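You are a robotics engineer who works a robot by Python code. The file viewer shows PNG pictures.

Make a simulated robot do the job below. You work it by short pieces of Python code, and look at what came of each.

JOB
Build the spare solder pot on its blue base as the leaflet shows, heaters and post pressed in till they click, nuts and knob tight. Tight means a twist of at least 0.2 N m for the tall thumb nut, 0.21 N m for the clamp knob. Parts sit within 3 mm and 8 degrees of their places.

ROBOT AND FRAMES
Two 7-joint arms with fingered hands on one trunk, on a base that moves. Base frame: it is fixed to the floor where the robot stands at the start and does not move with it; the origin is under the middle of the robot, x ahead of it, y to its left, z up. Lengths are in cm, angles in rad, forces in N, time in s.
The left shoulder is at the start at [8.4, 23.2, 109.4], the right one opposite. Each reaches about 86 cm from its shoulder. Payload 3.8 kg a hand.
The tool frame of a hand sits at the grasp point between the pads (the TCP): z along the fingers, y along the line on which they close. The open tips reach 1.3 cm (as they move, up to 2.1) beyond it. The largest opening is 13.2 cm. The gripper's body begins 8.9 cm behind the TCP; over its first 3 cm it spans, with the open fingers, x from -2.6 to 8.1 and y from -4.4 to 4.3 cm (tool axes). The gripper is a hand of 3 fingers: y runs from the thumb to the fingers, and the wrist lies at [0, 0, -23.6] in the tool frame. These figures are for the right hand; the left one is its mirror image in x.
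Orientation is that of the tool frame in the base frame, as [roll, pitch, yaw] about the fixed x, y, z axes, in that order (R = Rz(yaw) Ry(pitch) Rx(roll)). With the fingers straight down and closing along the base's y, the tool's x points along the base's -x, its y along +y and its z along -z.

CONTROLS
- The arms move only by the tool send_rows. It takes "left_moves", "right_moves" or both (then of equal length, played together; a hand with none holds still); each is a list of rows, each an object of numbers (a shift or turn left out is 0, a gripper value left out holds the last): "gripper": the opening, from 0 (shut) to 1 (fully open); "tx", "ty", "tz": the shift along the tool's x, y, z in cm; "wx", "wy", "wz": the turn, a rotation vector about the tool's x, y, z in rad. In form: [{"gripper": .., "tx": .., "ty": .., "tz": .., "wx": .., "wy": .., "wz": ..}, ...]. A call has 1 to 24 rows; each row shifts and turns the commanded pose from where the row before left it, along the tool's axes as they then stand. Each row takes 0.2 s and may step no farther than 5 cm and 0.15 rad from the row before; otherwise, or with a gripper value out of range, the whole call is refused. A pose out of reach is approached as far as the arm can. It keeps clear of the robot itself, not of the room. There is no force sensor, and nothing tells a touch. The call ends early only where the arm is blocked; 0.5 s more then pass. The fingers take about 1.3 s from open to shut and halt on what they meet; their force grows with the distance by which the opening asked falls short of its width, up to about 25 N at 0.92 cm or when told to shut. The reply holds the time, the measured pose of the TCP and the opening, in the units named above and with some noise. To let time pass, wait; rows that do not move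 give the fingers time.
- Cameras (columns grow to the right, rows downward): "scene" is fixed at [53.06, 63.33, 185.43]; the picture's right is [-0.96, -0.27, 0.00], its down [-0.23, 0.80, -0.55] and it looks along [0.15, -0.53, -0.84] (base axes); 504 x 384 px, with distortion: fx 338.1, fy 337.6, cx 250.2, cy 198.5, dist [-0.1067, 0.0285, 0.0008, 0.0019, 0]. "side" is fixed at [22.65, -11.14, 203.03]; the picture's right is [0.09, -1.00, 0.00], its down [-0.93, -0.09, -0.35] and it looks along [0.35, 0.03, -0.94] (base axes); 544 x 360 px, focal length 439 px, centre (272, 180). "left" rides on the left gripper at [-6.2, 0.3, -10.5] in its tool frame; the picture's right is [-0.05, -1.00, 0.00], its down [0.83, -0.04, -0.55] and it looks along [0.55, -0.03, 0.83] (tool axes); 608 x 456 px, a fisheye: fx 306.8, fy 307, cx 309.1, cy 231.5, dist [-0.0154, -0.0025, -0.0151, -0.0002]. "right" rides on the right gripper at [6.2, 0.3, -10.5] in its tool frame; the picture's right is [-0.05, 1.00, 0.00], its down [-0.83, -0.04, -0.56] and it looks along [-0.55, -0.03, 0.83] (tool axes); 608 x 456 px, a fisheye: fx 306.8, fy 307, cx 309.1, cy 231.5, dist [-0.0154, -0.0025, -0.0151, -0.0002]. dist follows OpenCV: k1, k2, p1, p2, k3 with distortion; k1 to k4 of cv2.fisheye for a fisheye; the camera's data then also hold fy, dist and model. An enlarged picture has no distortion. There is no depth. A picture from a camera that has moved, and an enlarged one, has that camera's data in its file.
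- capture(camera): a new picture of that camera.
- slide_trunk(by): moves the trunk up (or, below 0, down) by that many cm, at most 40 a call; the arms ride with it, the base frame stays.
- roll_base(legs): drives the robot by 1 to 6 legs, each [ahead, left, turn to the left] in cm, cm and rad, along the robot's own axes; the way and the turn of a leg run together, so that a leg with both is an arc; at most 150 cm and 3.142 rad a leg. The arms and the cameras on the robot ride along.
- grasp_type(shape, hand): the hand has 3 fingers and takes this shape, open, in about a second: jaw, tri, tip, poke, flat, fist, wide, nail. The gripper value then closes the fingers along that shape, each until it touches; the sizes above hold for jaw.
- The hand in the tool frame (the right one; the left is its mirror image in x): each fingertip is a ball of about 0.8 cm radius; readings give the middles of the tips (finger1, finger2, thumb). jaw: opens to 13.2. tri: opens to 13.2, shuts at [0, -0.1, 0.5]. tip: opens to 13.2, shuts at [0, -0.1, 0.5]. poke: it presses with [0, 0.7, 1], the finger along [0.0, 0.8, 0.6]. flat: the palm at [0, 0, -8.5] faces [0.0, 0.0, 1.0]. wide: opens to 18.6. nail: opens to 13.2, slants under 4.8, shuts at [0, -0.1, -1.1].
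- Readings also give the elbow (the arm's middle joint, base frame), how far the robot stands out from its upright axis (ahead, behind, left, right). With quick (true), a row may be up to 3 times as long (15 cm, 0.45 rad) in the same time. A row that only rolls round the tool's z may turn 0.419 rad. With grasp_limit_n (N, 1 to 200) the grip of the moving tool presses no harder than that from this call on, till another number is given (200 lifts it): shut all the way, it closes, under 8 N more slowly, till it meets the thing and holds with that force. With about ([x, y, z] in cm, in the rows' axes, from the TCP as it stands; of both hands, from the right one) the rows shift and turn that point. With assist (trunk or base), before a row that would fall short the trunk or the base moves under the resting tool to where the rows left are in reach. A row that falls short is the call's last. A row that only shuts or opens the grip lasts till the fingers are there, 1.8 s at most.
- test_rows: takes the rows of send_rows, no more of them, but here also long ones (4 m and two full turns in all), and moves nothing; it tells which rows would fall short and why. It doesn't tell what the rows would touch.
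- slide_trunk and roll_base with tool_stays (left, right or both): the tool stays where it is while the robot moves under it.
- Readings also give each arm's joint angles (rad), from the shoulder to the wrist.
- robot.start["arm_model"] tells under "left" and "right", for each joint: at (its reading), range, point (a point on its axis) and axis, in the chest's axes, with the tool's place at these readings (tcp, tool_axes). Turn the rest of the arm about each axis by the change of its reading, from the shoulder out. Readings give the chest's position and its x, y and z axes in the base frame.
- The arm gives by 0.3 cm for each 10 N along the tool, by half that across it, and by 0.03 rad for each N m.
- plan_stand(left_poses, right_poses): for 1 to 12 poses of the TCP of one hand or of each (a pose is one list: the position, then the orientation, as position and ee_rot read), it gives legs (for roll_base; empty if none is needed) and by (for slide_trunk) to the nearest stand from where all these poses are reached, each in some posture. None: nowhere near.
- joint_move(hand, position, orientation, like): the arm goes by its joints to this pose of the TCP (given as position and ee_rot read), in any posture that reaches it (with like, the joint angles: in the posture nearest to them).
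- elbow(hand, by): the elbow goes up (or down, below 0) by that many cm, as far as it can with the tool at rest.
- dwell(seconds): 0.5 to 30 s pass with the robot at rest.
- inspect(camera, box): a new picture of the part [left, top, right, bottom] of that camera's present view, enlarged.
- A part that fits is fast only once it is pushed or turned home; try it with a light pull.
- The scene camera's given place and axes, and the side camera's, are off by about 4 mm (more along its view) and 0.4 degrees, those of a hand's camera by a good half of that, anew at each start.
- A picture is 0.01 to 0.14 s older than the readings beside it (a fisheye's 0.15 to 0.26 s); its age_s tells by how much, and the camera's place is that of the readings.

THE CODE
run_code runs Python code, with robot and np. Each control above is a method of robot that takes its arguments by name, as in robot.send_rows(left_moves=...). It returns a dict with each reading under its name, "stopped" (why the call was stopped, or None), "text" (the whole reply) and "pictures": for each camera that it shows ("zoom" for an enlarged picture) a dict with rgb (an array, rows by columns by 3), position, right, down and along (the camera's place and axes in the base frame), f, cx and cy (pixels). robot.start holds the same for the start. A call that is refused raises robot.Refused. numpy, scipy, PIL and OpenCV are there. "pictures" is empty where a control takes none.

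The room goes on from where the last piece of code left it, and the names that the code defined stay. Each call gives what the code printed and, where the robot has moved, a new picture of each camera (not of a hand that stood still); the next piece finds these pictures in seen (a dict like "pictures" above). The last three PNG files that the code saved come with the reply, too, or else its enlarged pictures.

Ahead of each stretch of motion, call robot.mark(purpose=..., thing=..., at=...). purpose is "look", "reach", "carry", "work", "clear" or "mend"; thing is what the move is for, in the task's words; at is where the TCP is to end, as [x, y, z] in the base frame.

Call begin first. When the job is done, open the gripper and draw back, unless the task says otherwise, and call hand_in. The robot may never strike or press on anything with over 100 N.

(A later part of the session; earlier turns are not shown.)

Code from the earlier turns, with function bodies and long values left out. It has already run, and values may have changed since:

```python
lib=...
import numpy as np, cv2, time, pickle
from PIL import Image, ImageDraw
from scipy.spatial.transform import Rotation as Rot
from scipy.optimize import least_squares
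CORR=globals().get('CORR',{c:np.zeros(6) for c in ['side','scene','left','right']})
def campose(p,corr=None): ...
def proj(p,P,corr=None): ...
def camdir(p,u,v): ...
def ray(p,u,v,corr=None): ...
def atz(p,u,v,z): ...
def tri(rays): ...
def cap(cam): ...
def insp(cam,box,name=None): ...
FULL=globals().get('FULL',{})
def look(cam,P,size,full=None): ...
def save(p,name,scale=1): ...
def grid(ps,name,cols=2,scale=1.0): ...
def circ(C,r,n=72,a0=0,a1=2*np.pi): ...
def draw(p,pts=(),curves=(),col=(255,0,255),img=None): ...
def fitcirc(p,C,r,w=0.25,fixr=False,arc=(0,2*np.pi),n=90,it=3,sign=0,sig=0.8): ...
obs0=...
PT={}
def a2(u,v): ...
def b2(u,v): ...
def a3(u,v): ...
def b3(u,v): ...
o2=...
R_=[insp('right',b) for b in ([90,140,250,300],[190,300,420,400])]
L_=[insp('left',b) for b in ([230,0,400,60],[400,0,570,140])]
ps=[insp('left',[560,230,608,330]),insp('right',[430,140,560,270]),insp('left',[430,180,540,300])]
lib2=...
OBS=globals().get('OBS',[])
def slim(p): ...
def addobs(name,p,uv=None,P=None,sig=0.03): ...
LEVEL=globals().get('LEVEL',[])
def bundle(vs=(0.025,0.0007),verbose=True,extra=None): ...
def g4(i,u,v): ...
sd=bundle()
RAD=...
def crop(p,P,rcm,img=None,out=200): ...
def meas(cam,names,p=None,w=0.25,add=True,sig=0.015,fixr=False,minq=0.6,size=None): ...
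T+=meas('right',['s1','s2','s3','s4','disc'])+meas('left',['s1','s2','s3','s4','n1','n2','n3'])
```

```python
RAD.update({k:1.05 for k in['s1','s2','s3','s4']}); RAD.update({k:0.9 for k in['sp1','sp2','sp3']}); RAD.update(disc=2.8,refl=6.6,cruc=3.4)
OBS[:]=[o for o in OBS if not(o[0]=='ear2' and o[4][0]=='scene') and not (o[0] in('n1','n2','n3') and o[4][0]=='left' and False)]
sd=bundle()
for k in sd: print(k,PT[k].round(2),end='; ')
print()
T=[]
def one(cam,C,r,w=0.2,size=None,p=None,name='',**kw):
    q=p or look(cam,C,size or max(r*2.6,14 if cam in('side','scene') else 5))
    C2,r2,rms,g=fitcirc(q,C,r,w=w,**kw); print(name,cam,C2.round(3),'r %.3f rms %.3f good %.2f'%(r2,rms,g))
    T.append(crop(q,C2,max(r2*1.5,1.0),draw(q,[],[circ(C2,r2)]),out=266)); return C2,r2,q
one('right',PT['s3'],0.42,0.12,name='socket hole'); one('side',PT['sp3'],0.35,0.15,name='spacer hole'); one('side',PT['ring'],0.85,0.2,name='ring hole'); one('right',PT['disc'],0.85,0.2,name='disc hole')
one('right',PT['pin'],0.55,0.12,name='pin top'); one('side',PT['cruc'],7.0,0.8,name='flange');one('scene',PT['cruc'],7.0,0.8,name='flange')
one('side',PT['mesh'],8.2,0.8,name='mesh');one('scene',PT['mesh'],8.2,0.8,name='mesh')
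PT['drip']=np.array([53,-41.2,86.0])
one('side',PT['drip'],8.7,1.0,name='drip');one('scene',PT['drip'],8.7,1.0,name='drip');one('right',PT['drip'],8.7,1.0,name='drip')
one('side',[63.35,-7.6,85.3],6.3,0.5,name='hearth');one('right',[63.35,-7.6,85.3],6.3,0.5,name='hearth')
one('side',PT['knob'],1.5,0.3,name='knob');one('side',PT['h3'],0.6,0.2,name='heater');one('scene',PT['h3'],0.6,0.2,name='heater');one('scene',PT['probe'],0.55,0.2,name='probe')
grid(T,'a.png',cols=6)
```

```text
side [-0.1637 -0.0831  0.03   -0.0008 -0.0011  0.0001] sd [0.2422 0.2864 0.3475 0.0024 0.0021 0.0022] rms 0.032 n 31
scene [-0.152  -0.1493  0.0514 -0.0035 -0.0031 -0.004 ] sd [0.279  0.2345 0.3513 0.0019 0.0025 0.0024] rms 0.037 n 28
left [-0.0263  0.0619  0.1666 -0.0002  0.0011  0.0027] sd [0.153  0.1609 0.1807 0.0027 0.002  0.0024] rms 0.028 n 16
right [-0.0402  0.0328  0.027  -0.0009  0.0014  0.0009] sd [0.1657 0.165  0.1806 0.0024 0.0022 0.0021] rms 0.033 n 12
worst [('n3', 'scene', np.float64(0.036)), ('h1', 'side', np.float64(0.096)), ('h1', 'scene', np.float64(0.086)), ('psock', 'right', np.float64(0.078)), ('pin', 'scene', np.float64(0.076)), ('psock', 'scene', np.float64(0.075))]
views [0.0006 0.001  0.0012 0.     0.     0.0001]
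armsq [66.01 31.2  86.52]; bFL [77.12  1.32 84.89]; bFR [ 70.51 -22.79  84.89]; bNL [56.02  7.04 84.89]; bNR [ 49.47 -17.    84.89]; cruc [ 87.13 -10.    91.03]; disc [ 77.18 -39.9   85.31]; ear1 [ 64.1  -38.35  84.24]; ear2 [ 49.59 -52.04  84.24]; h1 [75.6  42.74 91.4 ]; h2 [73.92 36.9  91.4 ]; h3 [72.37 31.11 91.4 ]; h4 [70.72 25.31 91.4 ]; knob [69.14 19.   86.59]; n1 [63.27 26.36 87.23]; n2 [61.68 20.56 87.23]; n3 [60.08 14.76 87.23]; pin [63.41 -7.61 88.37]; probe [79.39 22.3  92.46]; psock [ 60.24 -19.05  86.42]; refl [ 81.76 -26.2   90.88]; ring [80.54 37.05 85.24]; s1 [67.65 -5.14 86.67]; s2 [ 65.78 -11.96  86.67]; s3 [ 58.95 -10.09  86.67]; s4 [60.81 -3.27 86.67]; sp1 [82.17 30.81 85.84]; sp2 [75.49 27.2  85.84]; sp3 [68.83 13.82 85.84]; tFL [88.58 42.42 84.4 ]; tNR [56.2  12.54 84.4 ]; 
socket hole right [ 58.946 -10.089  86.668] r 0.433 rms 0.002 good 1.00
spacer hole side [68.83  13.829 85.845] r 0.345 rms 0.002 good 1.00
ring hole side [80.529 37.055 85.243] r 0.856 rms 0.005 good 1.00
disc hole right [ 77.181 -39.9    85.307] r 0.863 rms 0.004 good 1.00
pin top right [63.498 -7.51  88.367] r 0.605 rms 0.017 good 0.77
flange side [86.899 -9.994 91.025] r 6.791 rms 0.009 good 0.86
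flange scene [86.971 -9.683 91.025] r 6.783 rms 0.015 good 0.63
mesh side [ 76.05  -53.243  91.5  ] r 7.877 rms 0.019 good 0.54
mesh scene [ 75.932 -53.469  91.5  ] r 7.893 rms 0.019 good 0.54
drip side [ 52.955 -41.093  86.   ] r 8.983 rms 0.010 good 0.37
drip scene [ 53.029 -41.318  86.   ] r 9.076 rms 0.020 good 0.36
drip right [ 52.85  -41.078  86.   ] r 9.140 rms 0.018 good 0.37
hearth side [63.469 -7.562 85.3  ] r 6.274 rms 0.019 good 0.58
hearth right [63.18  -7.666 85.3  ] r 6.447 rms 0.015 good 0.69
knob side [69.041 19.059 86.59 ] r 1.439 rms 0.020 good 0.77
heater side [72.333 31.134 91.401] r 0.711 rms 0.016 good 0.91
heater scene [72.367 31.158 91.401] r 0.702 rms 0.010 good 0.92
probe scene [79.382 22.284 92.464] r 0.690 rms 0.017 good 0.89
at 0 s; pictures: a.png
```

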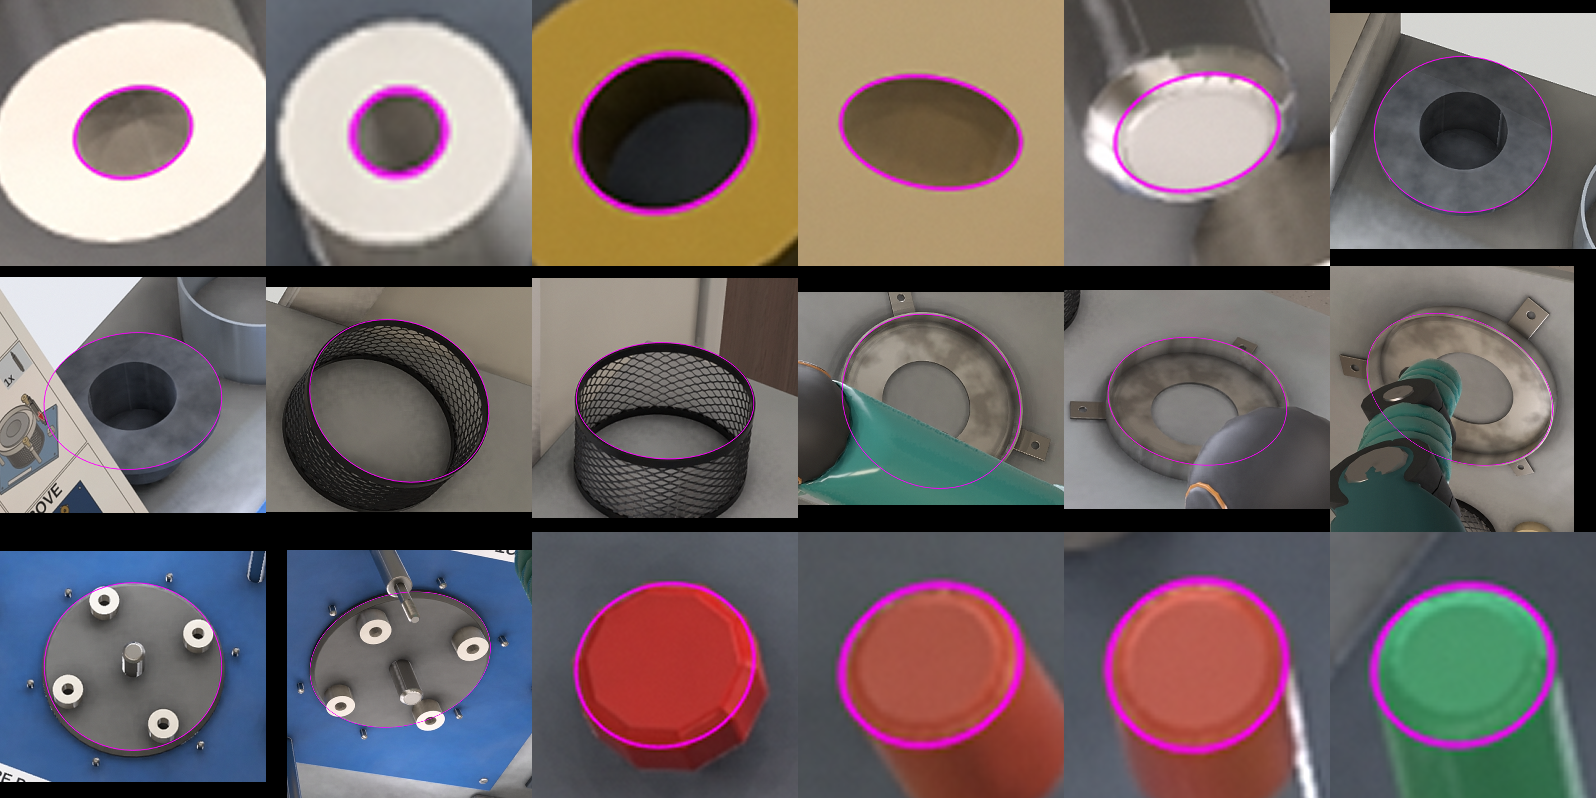

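```python
A4=insp('side',[190,0,300,145]); B4=insp('scene',[140,100,240,230]); B5=insp('scene',[55,200,165,310]); A5=insp('side',[90,40,180,110])
grid([A4,B4,A5,B5],'a.png',scale=1.5)
lib3=r'''
AM=robot.start['arm_model']
ST=globals().get('ST',dict(robot.start))
def eul(r): return Rot.from_euler('xyz',r).as_matrix()
def fk_chest(hand,q):
    m=AM[hand]; R=np.eye(3); t=np.zeros(3); ax=[];pt=[]
    for i in range(7):
        a=np.array(m['axis'][i]); a=a/np.linalg.norm(a); p=np.array(m['point'][i])
        ax.append(R@a); pt.append(R@p+t)
        Ri=Rot.from_rotvec(a*(q[i]-m['at'][i])).as_matrix()
        t=t+R@(p-Ri@p); R=R@Ri
    return R@np.array(m['tcp'])+t, R@np.array(m['tool_axes']).T, np.array(ax), np.array(pt)
def chest(st=None):
    st=st or ST
    return np.array(st['chest position']),np.array(st['chest axes']).T
def fk(hand,q,ch=None):
    c,Rc=ch or chest(); p,R,ax,pt=fk_chest(hand,q); return c+Rc@p,Rc@R,ax@Rc.T,c+pt@Rc.T
def ik(hand,P,R,q0,ch=None,wq=0.02):
    rg=np.array(AM[hand]['range']); q0=np.clip(q0,rg[:,0]+1e-3,rg[:,1]-1e-3)
    def res(q):
        p,Rr,_,_=fk(hand,q,ch); return np.r_[p-P,30*Rot.from_matrix(Rr@R.T).as_rotvec(),wq*(q-q0)*np.array([1,1,1,1,1,1,.05])]
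    s=least_squares(res,q0,bounds=(rg[:,0],rg[:,1])); return s.x,float(np.linalg.norm(s.fun[:6]))
def down(psi):
    """fingers straight down; psi=0: tool y along base +y, tool x along base -x"""
    return Rot.from_euler('z',psi).as_matrix()@np.diag([-1.,1,-1])
'''
open('lib3.py','w').write(lib3); exec(lib3)
for h in('left','right'):
    p,R,ax,pt=fk(h,ST[h+'_joint angles']); print(p,R.round(3).tolist(),pt.round(1).tolist())
CEN=np.mean([PT[k] for k in('s1','s2','s3','s4')],0); 
TH=np.mean([np.arctan2(*(PT['s1']-PT['s4'])[1::-1]),np.arctan2(*(PT['s2']-PT['s3'])[1::-1]),np.arctan2(*(PT['bFL']-PT['bNL'])[1::-1]),np.arctan2(*(PT['bFR']-PT['bNR'])[1::-1])]); print(CEN,TH)
def W(a,b,z): return np.array([CEN[0]+a*np.cos(TH)-b*np.sin(TH),CEN[1]+a*np.sin(TH)+b*np.cos(TH),z])
def toW(P): d=np.array(P)[:2]-CEN[:2]; return np.array([d[0]*np.cos(TH)+d[1]*np.sin(TH),-d[0]*np.sin(TH)+d[1]*np.cos(TH),P[2]])
for k in PT: print(k,toW(PT[k]).round(2),end='; ')
```

```text
[ 49.041   22.0084 118.5179] [[-1.0, -0.0, -0.0], [-0.0, 1.0, 0.001], [0.0, 0.001, -1.0]] [[5.8, 17.4, 106.6], [8.3, 23.1, 109.5], [14.2, 28.7, 114.8], [29.2, 39.4, 128.1], [36.5, 35.3, 133.6], [49.1, 22.0, 142.2], [49.1, 22.0, 136.7]]
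[ 38.7649 -20.6696 108.9922] [[-1.0, 0.002, -0.001], [0.002, 1.0, -0.001], [0.001, -0.001, -1.0]] [[5.8, -17.4, 106.6], [8.7, -23.4, 108.5], [14.7, -30.6, 111.0], [30.1, -45.6, 118.6], [34.4, -38.4, 124.0], [38.8, -20.6, 132.6], [38.8, -20.6, 127.1]]
[63.297  -7.6137 86.667 ] -0.2669784603767035
s1 [ 3.54  3.54 86.67]; s2 [ 3.54 -3.54 86.67]; s3 [-3.54 -3.54 86.67]; s4 [-3.54  3.54 86.67]; pin [ 0.11  0.03 88.37]; bFL [10.98 12.26 84.89]; bFR [ 10.96 -12.74  84.89]; bNR [-10.86 -12.7   84.89]; bNL [-10.88  12.21  84.89]; psock [  0.06 -11.84  86.42]; stL [-0.21 11.16 94.27]; stF [ 9.69 -6.05 94.41]; stN [-10.19  -5.99  94.5 ]; tFL [11.19 54.94 84.4 ]; tNR [-12.16  17.57  84.4 ]; ring [ 4.84 47.63 85.24]; sp1 [ 8.06 42.04 85.84]; sp2 [ 2.57 36.79 85.84]; sp3 [-0.32 22.14 85.84]; h1 [-1.42 51.82 91.4 ]; h2 [-1.49 45.74 91.4 ]; h3 [-1.46 39.75 91.4 ]; h4 [-1.52 33.71 91.4 ]; probe [ 7.63 33.1  92.46]; skim [ 7.34 26.27 88.99]; post [ 7.36 19.96 98.96]; knob [-1.38 27.22 86.59]; n1 [-8.99 32.77 87.23]; n2 [-9.   26.75 87.23]; n3 [-9.   20.74 87.23]; armsq [-7.63 38.16 86.52]; disc [ 21.91 -27.48  85.31]; refl [ 22.71 -13.05  90.88]; mesh [ 24.21 -40.74  91.5 ]; cruc [23.62  3.99 91.03]; ear1 [  8.88 -29.43  84.24]; ear2 [ -1.5  -46.47  84.24]; tFR [11.14 17.19 84.64]; tNL [-12.29  54.63  84.64]; drip [ -1.07 -35.11  86.  ];
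at 0 s; pictures: a.png
```

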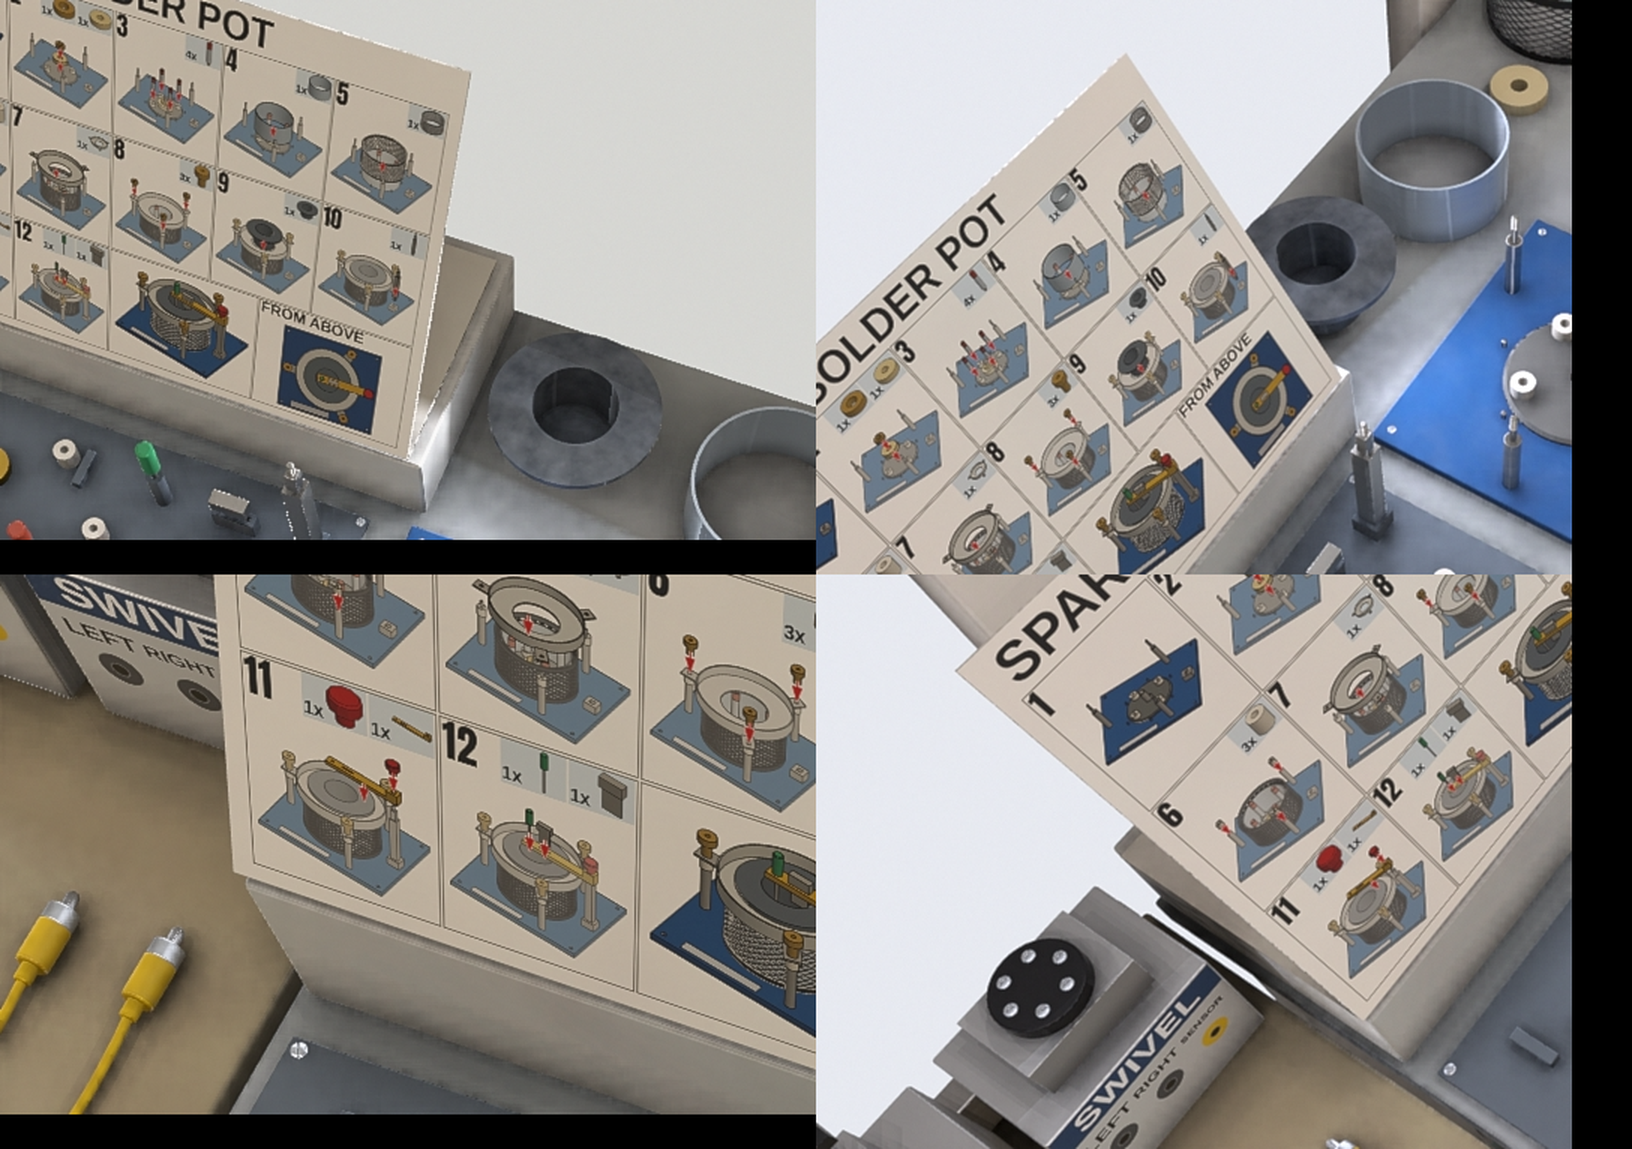

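```python
def T2(p,u,v,ox=0,oy=0): return ray(p,(u-ox)/1.5,(v-oy)/1.5)
for nm,r1,r2 in [('leaf TR',T2(A4,471,72),T2(B4,1128,54,816)),('leaf BR',T2(A4,409,458),T2(B4,1339,376,816)),('leaf BL',T2(A5,234,870,0,574.5),T2(B5,1367,1020,816,574.5)),('box BL bottom',T2(A5,319,1000,0,574.5),T2(B5,1404,1061,816,574.5))]:
    P,e=tri([r1,r2]); print(nm,toW(P).round(1),e)
print('box',toW(atz(A4,426/1.5,510/1.5,84)),toW(atz(A4,516/1.5,310/1.5,84)))
print('edge',toW(atz(*b2(1220,565),84)),toW(atz(*a2(400,478),84)), toW(atz(*a3(757,785),84)))
def chest_at(a,b,head=None):
    head=TH if head is None else head
    Rz=Rot.from_euler('z',head).as_matrix(); c,Rc=chest(robot.start)
    return W(a,b,0)+Rz@c,Rz@Rc
def reach(hand,P,ch,psis=np.arange(-3,3.3,0.5)):
    out=[]
    q0=np.array(robot.start[hand+'_joint angles'])
    q,e=ik(hand,P,down(TH),q0,ch)
    return q,e
for a0,b0 in [(-45,3),(-42,2),(-40,2)]:
    ch=chest_at(a0,b0); print('stand',a0,b0,W(a0,b0,0))
    for hand,pts in [('right',[('disc',21.9,-27.5,84.5),('mesh',24.2,-40.7,90),('mesh up',24.2,-40.7,100),('cruc',23.6,4,90.3),('cruc up',23.6,4,104),('cen',0,0,86),('cen up',0,0,108),('stN',-10,-6,95),('stL',0,11.5,95),('drip',-1,-35,85)]),
                     ('left',[('ring',4.8,47.6,84.8),('h1',-1.5,51.8,90.5),('s2',3.5,-3.5,91),('stF',10,-6,95),('stN',-10,-6,95),('post',0,-11.8,98),('post up',0,-11.8,108),('n3',-9,20.7,86.5)])]:
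        for n,a,b,z in pts:
            q,e=reach(hand,W(a,b,z),ch); print('  ',hand,n,q.round(2),round(e,2))
```

```text
leaf TR [ 29.   14.2 118.3] [0.085, 0.085]
leaf BR [14.2 14.1 92.2] [0.053, 0.053]
leaf BL [13.8 56.1 92.6] [0.094, 0.094]
box BL bottom [14.1 55.9 83.3] [0.129, 0.129]
box [14.1779 13.1403 84.    ] [34.3651 12.9653 84.    ]
edge [-15.0113  56.5312  84.    ] [-13.9473  26.9128  84.    ] [ 34.3699 -56.2747  84.    ]
stand -45 3 [20.6827  7.1518  0.    ]
   right disc [ 1.85  0.95 -1.24  0.88  1.58 -1.57 -1.23] 0.0
   right mesh [ 2.01  0.86 -1.54  0.19  1.8  -1.61 -1.8 ] 1.34
   right mesh up [ 2.18  0.89 -1.55  0.19  1.75 -1.74 -1.8 ] 2.59
   right cruc [ 2.2   0.18 -1.55  0.19  1.84 -1.58 -1.09] 2.03
   right cruc up [ 2.4   0.24 -1.55  0.19  1.9  -1.75 -1.09] 4.02
   right cen [ 1.88  0.78 -1.18  1.87  1.57 -1.65 -0.07] 0.0
   right cen up [ 2.27  0.79 -1.02  1.6   1.92 -1.95 -0.14] 0.0
   right stN [ 1.96  1.   -0.97  2.26  1.86 -1.76  0.18] 0.0
   right stL [ 2.16  0.48 -1.18  1.5   1.71 -1.73 -0.05] 0.0
   right drip [ 1.59  1.75 -1.19  2.01  1.72 -1.38 -0.91] 0.0
   left ring [ 2.12  1.67 -1.86  1.66 -1.31  1.27 -1.22] 0.0
   left h1 [ 2.29  1.93 -1.87  1.79 -1.33  1.46 -1.29] 0.0
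   left s2 [ 2.3   0.55 -1.54  1.47 -1.26  1.44 -0.2 ] 0.0
   left stF [ 2.36  0.38 -1.56  1.   -1.18  1.55 -0.48] 0.0
   left stN [ 2.41  0.54 -1.42  1.82 -1.19  1.44  0.21] 0.0
   left post [ 2.46  0.34 -1.48  1.23 -1.13  1.54 -0.18] 0.0
   left post up [ 2.62  0.31 -1.44  1.   -1.02  1.72 -0.29] 0.0
   left n3 [ 2.18  1.37 -1.63  2.41 -1.43  1.3  -0.11] 0.0
stand -42 2 [23.3126  5.3958  0.    ]
   right disc [ 1.8   1.05 -1.2   1.13  1.57 -1.57 -1.09] 0.0
   right mesh [ 1.92  1.05 -1.25  0.62  1.6  -1.66 -1.57] 0.0
   right mesh up [ 2.19  0.89 -1.51  0.19  1.71 -1.8  -1.79] 0.16
   right cruc [ 2.21  0.14 -1.5   0.19  1.8  -1.63 -1.05] 0.18
   right cruc up [ 2.42  0.21 -1.55  0.19  1.91 -1.79 -1.06] 2.22
   right cen [ 1.88  0.76 -1.18  1.95  1.57 -1.65  0.03] 0.0
   right cen up [ 2.28  0.78 -1.    1.69  1.96 -1.94 -0.03] 0.0
   right stN [ 1.98  0.95 -0.96  2.34  1.89 -1.75  0.3 ] 0.0
   right stL [ 2.17  0.46 -1.17  1.58  1.72 -1.72  0.05] 0.0
   right drip [ 1.6   1.82 -1.22  2.14  1.72 -1.34 -0.85] 0.0
   left ring [ 2.15  1.77 -1.9   1.76 -1.34  1.27 -1.21] 0.0
   left h1 [ 2.31  2.03 -1.89  1.86 -1.36  1.49 -1.31] 0.0
   left s2 [ 2.3   0.61 -1.52  1.62 -1.27  1.42 -0.1 ] 0.0
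   left stF [ 2.36  0.47 -1.54  1.21 -1.19  1.52 -0.36] 0.0
   left stN [ 2.42  0.55 -1.39  1.93 -1.19  1.43  0.3 ] 0.0
   left post [ 2.47  0.39 -1.46  1.39 -1.13  1.52 -0.07] 0.0
   left post up [ 2.62  0.39 -1.41  1.19 -1.    1.69 -0.17] 0.0
   left n3 [ 1.81  1.4  -1.19  2.51 -1.46  1.49 -0.03] 0.0
stand -40 2 [25.2418  4.8682  0.    ]
   right disc [ 1.77  1.12 -1.18  1.26  1.58 -1.57 -1.02] 0.0
   right mesh [ 1.87  1.17 -1.21  0.85  1.6  -1.66 -1.46] 0.0
   right mesh up [ 2.09  1.11 -1.25  0.65  1.58 -1.84 -1.56] 0.0
   right cruc [ 2.14  0.34 -1.3   0.64  1.62 -1.65 -0.8 ] 0.0
   right cruc up [ 2.43  0.2  -1.56  0.19  1.93 -1.82 -1.04] 0.83
   right cen [ 1.88  0.76 -1.17  2.02  1.57 -1.66  0.1 ] 0.0
   right cen up [ 2.28  0.79 -0.98  1.75  1.99 -1.93  0.04] 0.0
   right stN [ 1.99  0.94 -0.95  2.39  1.92 -1.74  0.38] 0.0
   right stL [ 2.17  0.46 -1.16  1.65  1.73 -1.72  0.12] 0.0
   right drip [ 1.61  1.88 -1.25  2.21  1.72 -1.31 -0.84] 0.0
   left ring [ 2.18  1.83 -1.92  1.84 -1.36  1.27 -1.19] 0.0
   left h1 [ 2.33  2.09 -1.89  1.93 -1.38  1.51 -1.3 ] 0.0
   left s2 [ 2.3   0.62 -1.51  1.69 -1.27  1.42 -0.04] 0.0
   left stF [ 2.37  0.5  -1.52  1.31 -1.19  1.51 -0.28] 0.0
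   left stN [ 2.43  0.54 -1.37  1.98 -1.19  1.42  0.37] 0.0
   left post [ 2.47  0.4  -1.44  1.46 -1.13  1.51 -0.  ] 0.0
   left post up [ 2.63  0.41 -1.39  1.27 -0.99  1.67 -0.11] 0.0
   left n3 [ 1.26  1.06 -0.49  2.51 -1.5   2.01  0.05] 1.01
at 0 s; pictures: none, as the robot has not moved
```

```python
lib4=r'''
CMD=globals().get('CMD',{})
GRIP=globals().get('GRIP',{'left':1.0,'right':1.0})
LOG=globals().get('LOG',[])
def pose(h): return np.array(ST[h+'_position'],float),eul(ST[h+'_ee_rot'])
def sync(h=None):
    for k in([h] if h else['left','right']): CMD[k]=pose(k)
def upd(r,show=True):
    for k,v in r.items():
        if k!='pictures': ST[k]=v
    LOG.append({k:v for k,v in r.items() if k!='pictures'})
    FULL.pop('left',None); FULL.pop('right',None)
    for c,p in r.get('pictures',{}).items():
        if c in('left','right','side','scene'): FULL[c]=dict(p,cam=c)
    if r.get('stopped'): print('STOPPED:',r['stopped'])
    return r
def fresh(c):
    FULL[c]=cap(c); return FULL[c]
def psi_of(R): return float(np.arctan2(-R[0,1],R[1,1]))
def rep(h):
    p,R=pose(h); c,Rc=CMD[h]
    print('%s W%s psi %.3f tilt %s gap %.2f | meas-cmd W%s rot %s | q %s t %.1f'%(h,toW(p).round(2),(psi_of(R)-TH+np.pi)%(2*np.pi)-np.pi,(R[:2,2]).round(4),ST[h+'_finger_gap'],(toW(p)-toW(c)).round(2),Rot.from_matrix(R@Rc.T).as_rotvec().round(4),np.round(ST[h+'_joint angles'],2),ST['time']))
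def rounded(pts,rad):
    pts=[np.array(p,float) for p in pts]; pts=[pts[0]]+[b for a,b in zip(pts,pts[1:]) if np.linalg.norm(b-a)>1e-6]
    out=[pts[0]]
    for i in range(1,len(pts)-1):
        a,b,c=pts[i-1:i+2]; l1=np.linalg.norm(b-a); l2=np.linalg.norm(c-b)
        rd=rad[i-1] if np.ndim(rad) else rad
        r1=min(rd,l1*(1.0 if i==1 else .5)); r2=min(rd,l2*(1.0 if i==len(pts)-2 else .5))
        s=b+(a-b)/l1*r1; e=b+(c-b)/l2*r2
        for t in np.linspace(0,1,15): out.append((1-t)**2*s+2*t*(1-t)*b+t*t*e)
    out.append(pts[-1]); return np.array(out)
def plan(h,pts,R=None,dpsi=None,grip=None,rad=5,v=4.5,w=0.14,rot=(0,1),gr=(0,1),n=None,ease=2.0,start=None):
    """poses, one a row, along a rounded path from the commanded pose"""
    p0,R0,g0=start or (*CMD[h],GRIP[h])
    P=rounded([p0]+list(pts),rad); s=np.r_[0,np.cumsum(np.linalg.norm(np.diff(P,axis=0),axis=1))]; L=s[-1]
    R=R0 if R is None else R
    if dpsi is None: dpsi=(psi_of(R)-psi_of(R0)+np.pi)%(2*np.pi)-np.pi
    rest=Rot.from_matrix(R@(Rot.from_euler('z',dpsi).as_matrix()@R0).T).as_rotvec()
    for N in ([n] if n else range(1,80)):
        k=np.arange(N)+.5; sp=np.minimum(1,np.minimum(k,N-k)/ease); u=np.cumsum(sp)/sp.sum()
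        ur=np.clip((u-rot[0])/(rot[1]-rot[0]),0,1); ug=np.clip((u-gr[0])/(gr[1]-gr[0]),0,1)
        if n or (np.diff(np.r_[0,u]).max()*L<=v and np.diff(np.r_[0,ur]).max()*(abs(dpsi)+np.linalg.norm(rest))<=w): break
    out=[]
    for a,b,c in zip(u,ur,ug):
        out.append((np.array([np.interp(a*L,s,P[:,i]) for i in range(3)]),Rot.from_rotvec(rest*b).as_matrix()@Rot.from_euler('z',dpsi*b).as_matrix()@R0,g0 if grip is None else g0+(grip-g0)*c))
    return out
def torows(h,poses):
    p,R=CMD[h]; rows=[]
    for q,S,g in poses:
        t=R.T@(q-p); w=Rot.from_matrix(R.T@S).as_rotvec()
        row={k:float(x) for k,x in zip(['tx','ty','tz','wx','wy','wz'],np.r_[t,w]) if abs(x)>1e-7}; row['gripper']=float(np.clip(g,0,1))
        rows.append(row); p,R=q,S
    return rows
def hold(h,n=1,grip=None,last=None):
    p,R,g=last or (*CMD[h],GRIP[h]); return [(p,R,g if grip is None else grip)]*n
def run(left=None,right=None,show=True,**kw):
    pl={h:list(x) for h,x in(('left',left),('right',right)) if x}
    N=max(len(x) for x in pl.values())
    for h in pl: pl[h]+= [pl[h][-1]]*(N-len(pl[h]))
    nch=-(-N//24); cuts=np.linspace(0,N,nch+1).round().astype(int)
    for i,j in zip(cuts,cuts[1:]):
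        r=upd(robot.send_rows(**{h+'_moves':torows(h,x[i:j]) for h,x in pl.items()},**kw))
        for h,x in pl.items(): CMD[h]=x[j-1][:2]; GRIP[h]=x[j-1][2]
        if r.get('stopped'):
            print(r['text']); break
    if show:
        for h in pl: rep(h)
    return r
def test(h,poses):
    k=max(1,-(-len(poses)//24)); ps=poses[::-1][::k][::-1]
    r=robot.test_rows(**{h+'_moves':torows(h,ps)}); print(h,len(poses),'rows:',r['text']); return r
def mark(purpose,thing,at): robot.mark(purpose=purpose,thing=thing,at=[round(float(x),1) for x in at])
def D(psi): return down(TH+psi)
'''
open('lib4.py','w').write(lib4); exec(lib4)
tgt=W(-41.5,2,0); ph=TH
V=np.array([[np.sin(ph)/ph,-(1-np.cos(ph))/ph],[(1-np.cos(ph))/ph,np.sin(ph)/ph]]); leg=np.linalg.solve(V,tgt[:2]); print(tgt,leg)
mark('reach','insulating disc',tgt+Rot.from_euler('z',TH).apply([38.8,-20.6,109]))
r=upd(robot.roll_base(legs=[[float(leg[0]),float(leg[1]),float(ph)]])); print(r['text']); sync(); rep('left'); rep('right')
```

```text
[23.7949  5.2639  0.    ] [22.9507  8.409 ]
time: 2.1
left_position: [76.96, 13.74, 118.49]
left_ee_rot: [3.141, 0.001, 2.878]
left_finger_gap: 13.2
left_shape: jaw
left_fingertips: [[-1.21, 7.4, 0.54], [1.26, 7.37, 0.52], [-0.04, -7.5, 0.41]]
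left_joint angles: [2.662, 1.194, -1.51, 1.344, -1.03, 2.011, -0.754]
left_elbow: [62.41, 35.43, 127.9]
right_position: [55.73, -24.88, 108.91]
right_ee_rot: [-3.141, 0.0, 2.876]
right_finger_gap: 13.2
right_shape: jaw
right_fingertips: [[1.2, 7.41, 0.5], [-1.22, 7.43, 0.44], [-0.02, -7.49, 0.45]]
right_joint angles: [2.122, 1.339, -0.84, 1.995, 2.126, -2.011, -0.239]
right_elbow: [40.73, -46.53, 118.53]
trunk travel left (down, up): [-37.5, 10.7]
robot x, y, heading: [23.68, 5.36, -0.263]
stands out: [57.9, 28.0, 46.5, 52.6]
chest position: [27.75, 4.16, 107.36]
chest axes: [[0.8613, -0.2344, -0.4508], [0.2624, 0.965, -0.0003], [0.435, -0.118, 0.8926]]
left W[  7.55  24.2  118.49] psi 0.003 tilt [0.0011 0.0003] gap 13.20 | meas-cmd W[0. 0. 0.] rot [0. 0. 0.] | q [ 2.66  1.19 -1.51  1.34 -1.03  2.01 -0.75] t 2.1
right W[ -2.74 -18.65 108.91] psi 0.001 tilt [-0.0002 -0.0006] gap 13.20 | meas-cmd W[0. 0. 0.] rot [0. 0. 0.] | q [ 2.12  1.34 -0.84  2.    2.13 -2.01 -0.24] t 2.1
at 2 s; pictures: scene, right, left, side
```

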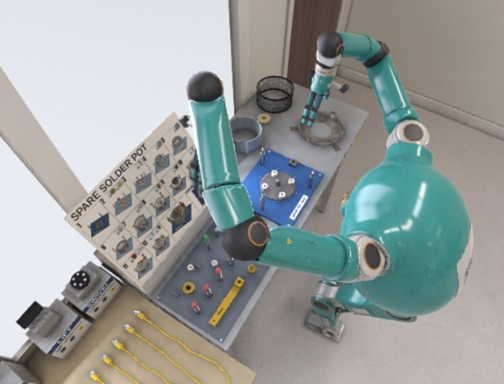

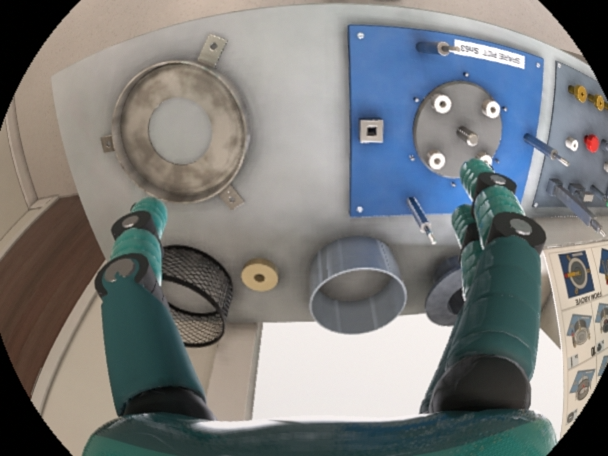

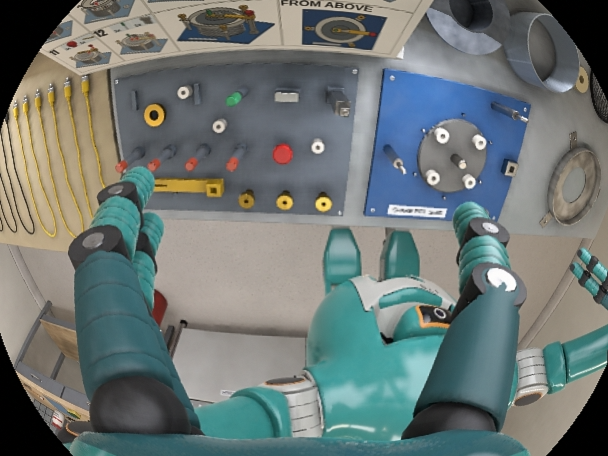

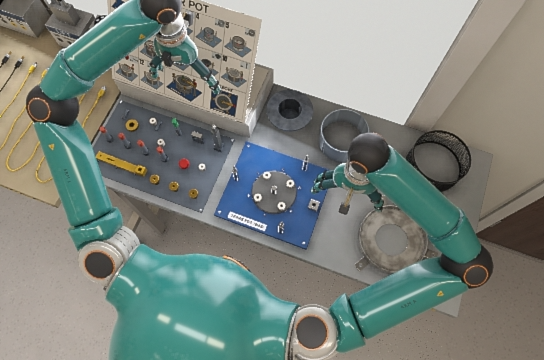

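```python
PT['ear3']=atz(FULL['right'],214,47,84.24)
RAD.update(ear1=0.4,ear2=0.4,ear3=0.4)
T=meas('right',['s2','s3','s4','disc','sp3'])+meas('right',['refl'],w=0.3,sig=0.03)+meas('right',['ear1','ear2','ear3'],w=0.25,sig=0.02)
T+=meas('left',['s1','s2','s3','s4','sp1','sp2','sp3','ring','n1','n2','n3'])
T+=meas('side',['ear1','ear3'],w=0.25,sig=0.02)+meas('scene',['s3'])+meas('scene',['ear1','ear2'],w=0.25,sig=0.02)
grid(T,'a.png',cols=8)
sd=bundle()
for k in sd: print(k,toW(PT[k]).round(2),end='; ')
print(sd['s1'])
```

```text
Traceback (most recent call last):
  File "code15", line 2, in <module>
    PT['ear3']=atz(FULL['right'],214,47,84.24)
                   ~~~~^^^^^^^^^
KeyError: 'right'
at 2 s; pictures: none, as the robot has not moved
```

```python
lib=lib.replace("f=full or FULL[cam]","f=full or FULL.get(cam) or fresh(cam)"); open('lib.py','w').write(lib); exec(lib)
PT['ear3']=atz(fresh('right'),214,47,84.24)
RAD.update(ear1=0.4,ear2=0.4,ear3=0.4)
T=meas('right',['s2','s3','s4','disc','sp3'])+meas('right',['refl'],w=0.3,sig=0.03)+meas('right',['ear1','ear2','ear3'],w=0.25,sig=0.02)
T+=meas('left',['s1','s2','s3','s4','sp1','sp2','sp3','ring','n1','n2','n3'])
T+=meas('side',['ear1','ear3'],w=0.25,sig=0.02)+meas('scene',['s3'])+meas('scene',['ear1','ear2'],w=0.25,sig=0.02)
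grid(T,'a.png',cols=8)
sd=bundle()
for k in sd: print(k,toW(PT[k]).round(2),end='; ')
print(sd['s1'])
```

```text
right s2 d [0.111 0.062] r 1.039 rms 0.002 good 1.00
right s3 d [0.172 0.039] r 1.040 rms 0.003 good 0.98
right s4 d [ 0.139 -0.027] r 1.039 rms 0.004 good 0.97
right disc d [0.078 0.289] r 2.779 rms 0.004 good 1.00
right sp3 d [ 0.044 -0.2  ] r 0.892 rms 0.005 good 0.96
right refl d [0.098 0.243] r 6.654 rms 0.017 good 0.58
right ear1 d [0.184 0.225] r 0.402 rms 0.004 good 1.00
right ear2 d [-0.142  0.072] r 0.233 rms 0.017 good 0.56
right ear3 d [-0.061 -0.02 ] r 0.405 rms 0.008 good 0.88
left s1 d [0.178 0.248] r 1.046 rms 0.006 good 0.94
left s2 d [0.188 0.264] r 1.045 rms 0.005 good 0.91
left s3 d [0.206 0.247] r 1.046 rms 0.005 good 0.90
left s4 d [0.184 0.23 ] r 1.046 rms 0.005 good 0.91
left sp1 d [0.093 0.205] r 0.899 rms 0.003 good 1.00
left sp2 d [0.097 0.191] r 0.900 rms 0.003 good 1.00
left sp3 d [0.121 0.201] r 0.899 rms 0.004 good 0.97
left ring d [0.077 0.213] r 1.799 rms 0.004 good 1.00
left n1 d [0.101 0.165] r 1.246 rms 0.018 good 0.88
left n2 d [0.134 0.171] r 1.235 rms 0.016 good 0.98
left n3 d [0.153 0.182] r 1.227 rms 0.017 good 0.86
side ear1 d [ 0.046 -0.142] r 0.323 rms 0.017 good 0.64
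side ear3 d [0.187 0.249] r 0.358 rms 0.017 good 0.54
scene s3 d [-0.008 -0.007] r 1.055 rms 0.006 good 0.96
scene ear1 d [0.026 0.015] r 0.391 rms 0.014 good 0.86
scene ear2 d [ 0.035 -0.126] r 0.305 rms 0.016 good 0.60
side [-0.0192 -0.2824 -0.0582 -0.0016 -0.0025 -0.0038] sd [0.1944 0.2206 0.2141 0.0017 0.0016 0.0015] rms 0.049 n 31
scene [-0.0639 -0.0039 -0.0915 -0.004  -0.0058 -0.0078] sd [0.2319 0.2036 0.2577 0.0016 0.0016 0.0017] rms 0.034 n 30
left [-0.1177 -0.1562  0.199  -0.0022  0.004   0.    ] sd [0.1476 0.1493 0.1643 0.0015 0.0014 0.0015] rms 0.023 n 27
right [-0.3118  0.2949  0.0673  0.0045  0.005  -0.0025] sd [0.1053 0.1325 0.1548 0.0016 0.0015 0.0016] rms 0.033 n 19
worst [('ear2', 'side', np.float64(0.206)), ('n3', 'scene', np.float64(0.037)), ('disc', 'right', np.float64(0.032)), ('ear1', 'side', np.float64(0.041)), ('s4', 'right', np.float64(0.021)), ('ear1', 'scene', np.float64(0.025))]
views [0.0155 0.008  0.0383 0.0003 0.0006 0.0008]
armsq [-7.62 38.34 86.23]; bFL [11.15 12.46 84.54]; bFR [ 11.26 -12.66  84.54]; bNL [-10.77  12.3   84.54]; bNR [-10.64 -12.72  84.54]; cruc [23.89  4.2  90.7 ]; disc [ 22.34 -27.42  84.9 ]; ear1 [  9.36 -29.53  83.74]; ear2 [ -0.98 -46.8   83.74]; ear3 [-10.71 -29.16  83.74]; h1 [-1.46 52.08 91.12]; h2 [-1.5  45.98 91.12]; h3 [-1.45 39.97 91.12]; h4 [-1.48 33.92 91.12]; knob [-1.31 27.4  86.28]; n1 [-8.97 32.93 86.93]; n2 [-8.95 26.9  86.93]; n3 [-8.92 20.87 86.93]; pin [ 0.31  0.13 88.05]; probe [ 7.71 33.34 92.18]; psock [  0.33 -11.81  86.07]; refl [ 23.06 -12.91  90.54]; ring [ 4.84 47.91 84.94]; s1 [ 3.74  3.67 86.34]; s2 [ 3.78 -3.44 86.34]; s3 [-3.34 -3.47 86.34]; s4 [-3.37  3.64 86.34]; sp1 [ 8.1  42.31 85.53]; sp2 [ 2.62 37.02 85.53]; sp3 [-0.22 22.31 85.53]; tFL [11.18 55.26 84.08]; tNR [-12.09  17.67  84.08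]; [0.1292 0.1278 0.1842]
at 2 s; pictures: a.png
```

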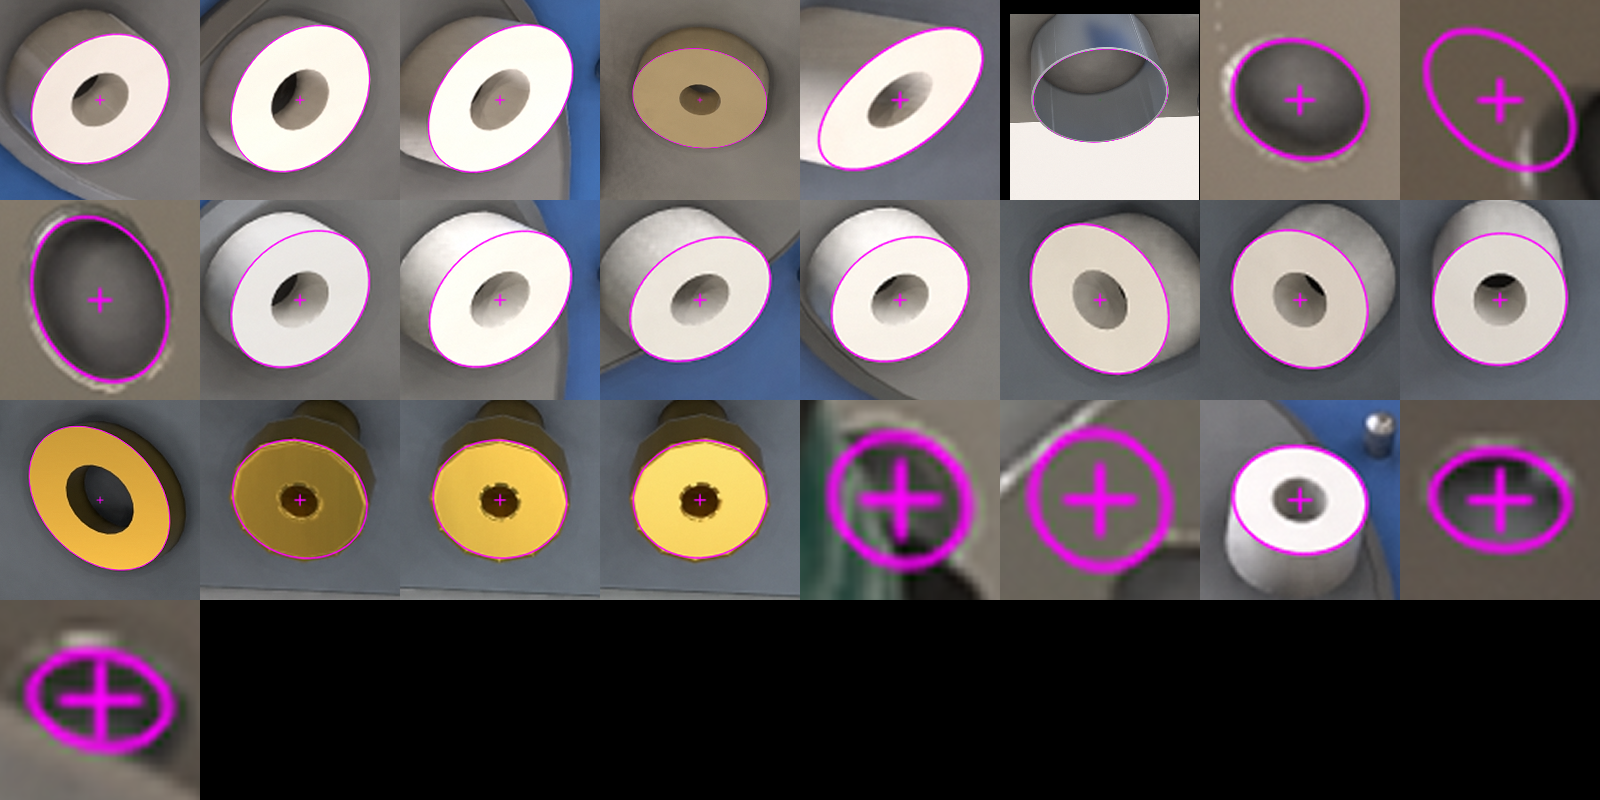

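```python
OBS[:]=[o for o in OBS if not(o[0] in('ear1','ear2','ear3') and o[4][0] in('side','scene'))]
OBS[:]=[o for o in OBS if not(o[0] in('n1','n2','n3') and o[4][0]=='scene')]
def EX(P):
    return np.array([(np.linalg.norm(P['s1']-P['s3'])-10)/0.004,(np.linalg.norm(P['s2']-P['s4'])-10)/0.004])
PT['ear2']=atz(FULL['right'],108,144,83.8)
T=meas('right',['ear2'],w=0.3,sig=0.02)+meas('scene',['ear1','ear3'],w=0.2,sig=0.03,minq=0.8)+meas('side',['ear3'],w=0.3,sig=0.03,minq=0.8)
grid(T,'a.png',cols=8)
def rebundle(v=True):
    global CEN,TH
    sd=bundle(extra=EX,vs=(0.035,0.0007),verbose=v)
    CEN=np.mean([PT[k] for k in('s1','s2','s3','s4')],0)
    TH=np.mean([np.arctan2(*(PT['s1']-PT['s4'])[1::-1]),np.arctan2(*(PT['s2']-PT['s3'])[1::-1]),np.arctan2(*(PT['s1']-PT['s2'])[1::-1])-np.pi/2,np.arctan2(*(PT['s4']-PT['s3'])[1::-1])-np.pi/2])
    print('CEN',CEN,'TH %.4f'%TH,'sd',sd['s1'])
    return sd
sd=rebundle()
for k in sd: print(k,toW(PT[k]).round(2),end='; ')
ps=[look('left',PT['ring'],7),look('left',W(7.4,20,92),18),look('left',W(7.4,29.5,88),14),look('left',W(-7.5,45,85),20),look('right',W(10,-5.75,90),12),look('right',W(0,11.5,90),12)]
grid(ps,'b.png',cols=3)
```

```text
right ear2 d [0.045 0.068] r 0.405 rms 0.010 good 0.96
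scene ear1 d [-0.016  0.025] r 0.390 rms 0.014 good 0.86
scene ear3 d [0.016 0.019] r 0.394 rms 0.013 good 0.94
side ear3 d [0.018 0.086] r 0.414 rms 0.012 good 1.00
side [ 0.0606 -0.2968  0.275  -0.002  -0.0021 -0.0037] sd [0.1872 0.2218 0.1708 0.0018 0.0015 0.0016] rms 0.031 n 30
scene [ 0.0682 -0.2034  0.3307 -0.0038 -0.0054 -0.0076] sd [0.2328 0.2076 0.1868 0.0016 0.0018 0.0017] rms 0.034 n 27
left [ 0.1324 -0.072   0.2497 -0.0021  0.0039  0.0005] sd [0.1162 0.1477 0.1633 0.0017 0.0015 0.0016] rms 0.022 n 27
right [-0.3287  0.2657  0.0524  0.0028  0.0043 -0.002 ] sd [0.1089 0.1315 0.1573 0.0016 0.0015 0.0016] rms 0.035 n 20
worst [('disc', 'right', np.float64(0.025)), ('disc', 'right', np.float64(0.025)), ('s4', 'right', np.float64(0.021)), ('h1', 'side', np.float64(0.093)), ('ear2', 'right', np.float64(0.084)), ('h1', 'scene', np.float64(0.083))]
views [0.0236 0.0217 0.0783 0.0003 0.0005 0.0008]
CEN [63.4214 -7.7021 86.5556] TH -0.2627 sd [0.1257 0.1181 0.17  ]
armsq [-7.61 38.11 86.42]; bFL [10.96 12.25 84.77]; bFR [ 10.95 -12.74  84.77]; bNL [-10.87  12.2   84.77]; bNR [-10.85 -12.7   84.77]; cruc [23.6   3.97 90.89]; disc [ 21.91 -27.48  85.13]; ear1 [  8.94 -29.48  84.02]; ear2 [ -1.43 -46.56  84.02]; ear3 [-10.99 -29.    84.02]; h1 [-1.41 51.76 91.29]; h2 [-1.49 45.69 91.29]; h3 [-1.46 39.7  91.29]; h4 [-1.52 33.67 91.29]; knob [-1.38 27.19 86.48]; n1 [-8.98 32.72 87.14]; n2 [-8.98 26.72 87.13]; n3 [-8.98 20.71 87.13]; pin [ 0.11  0.03 88.26]; probe [ 7.63 33.06 92.35]; psock [  0.07 -11.84  86.29]; refl [ 22.69 -13.05  90.74]; ring [ 4.84 47.57 85.13]; s1 [ 3.54  3.54 86.55]; s2 [ 3.54 -3.54 86.55]; s3 [-3.54 -3.53 86.56]; s4 [-3.54  3.54 86.56]; sp1 [ 8.06 41.99 85.73]; sp2 [ 2.57 36.75 85.73]; sp3 [-0.32 22.11 85.73]; tFL [11.18 54.87 84.29]; tNR [-12.15  17.55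  84.29];
at 2 s; pictures: a.png, b.png
```

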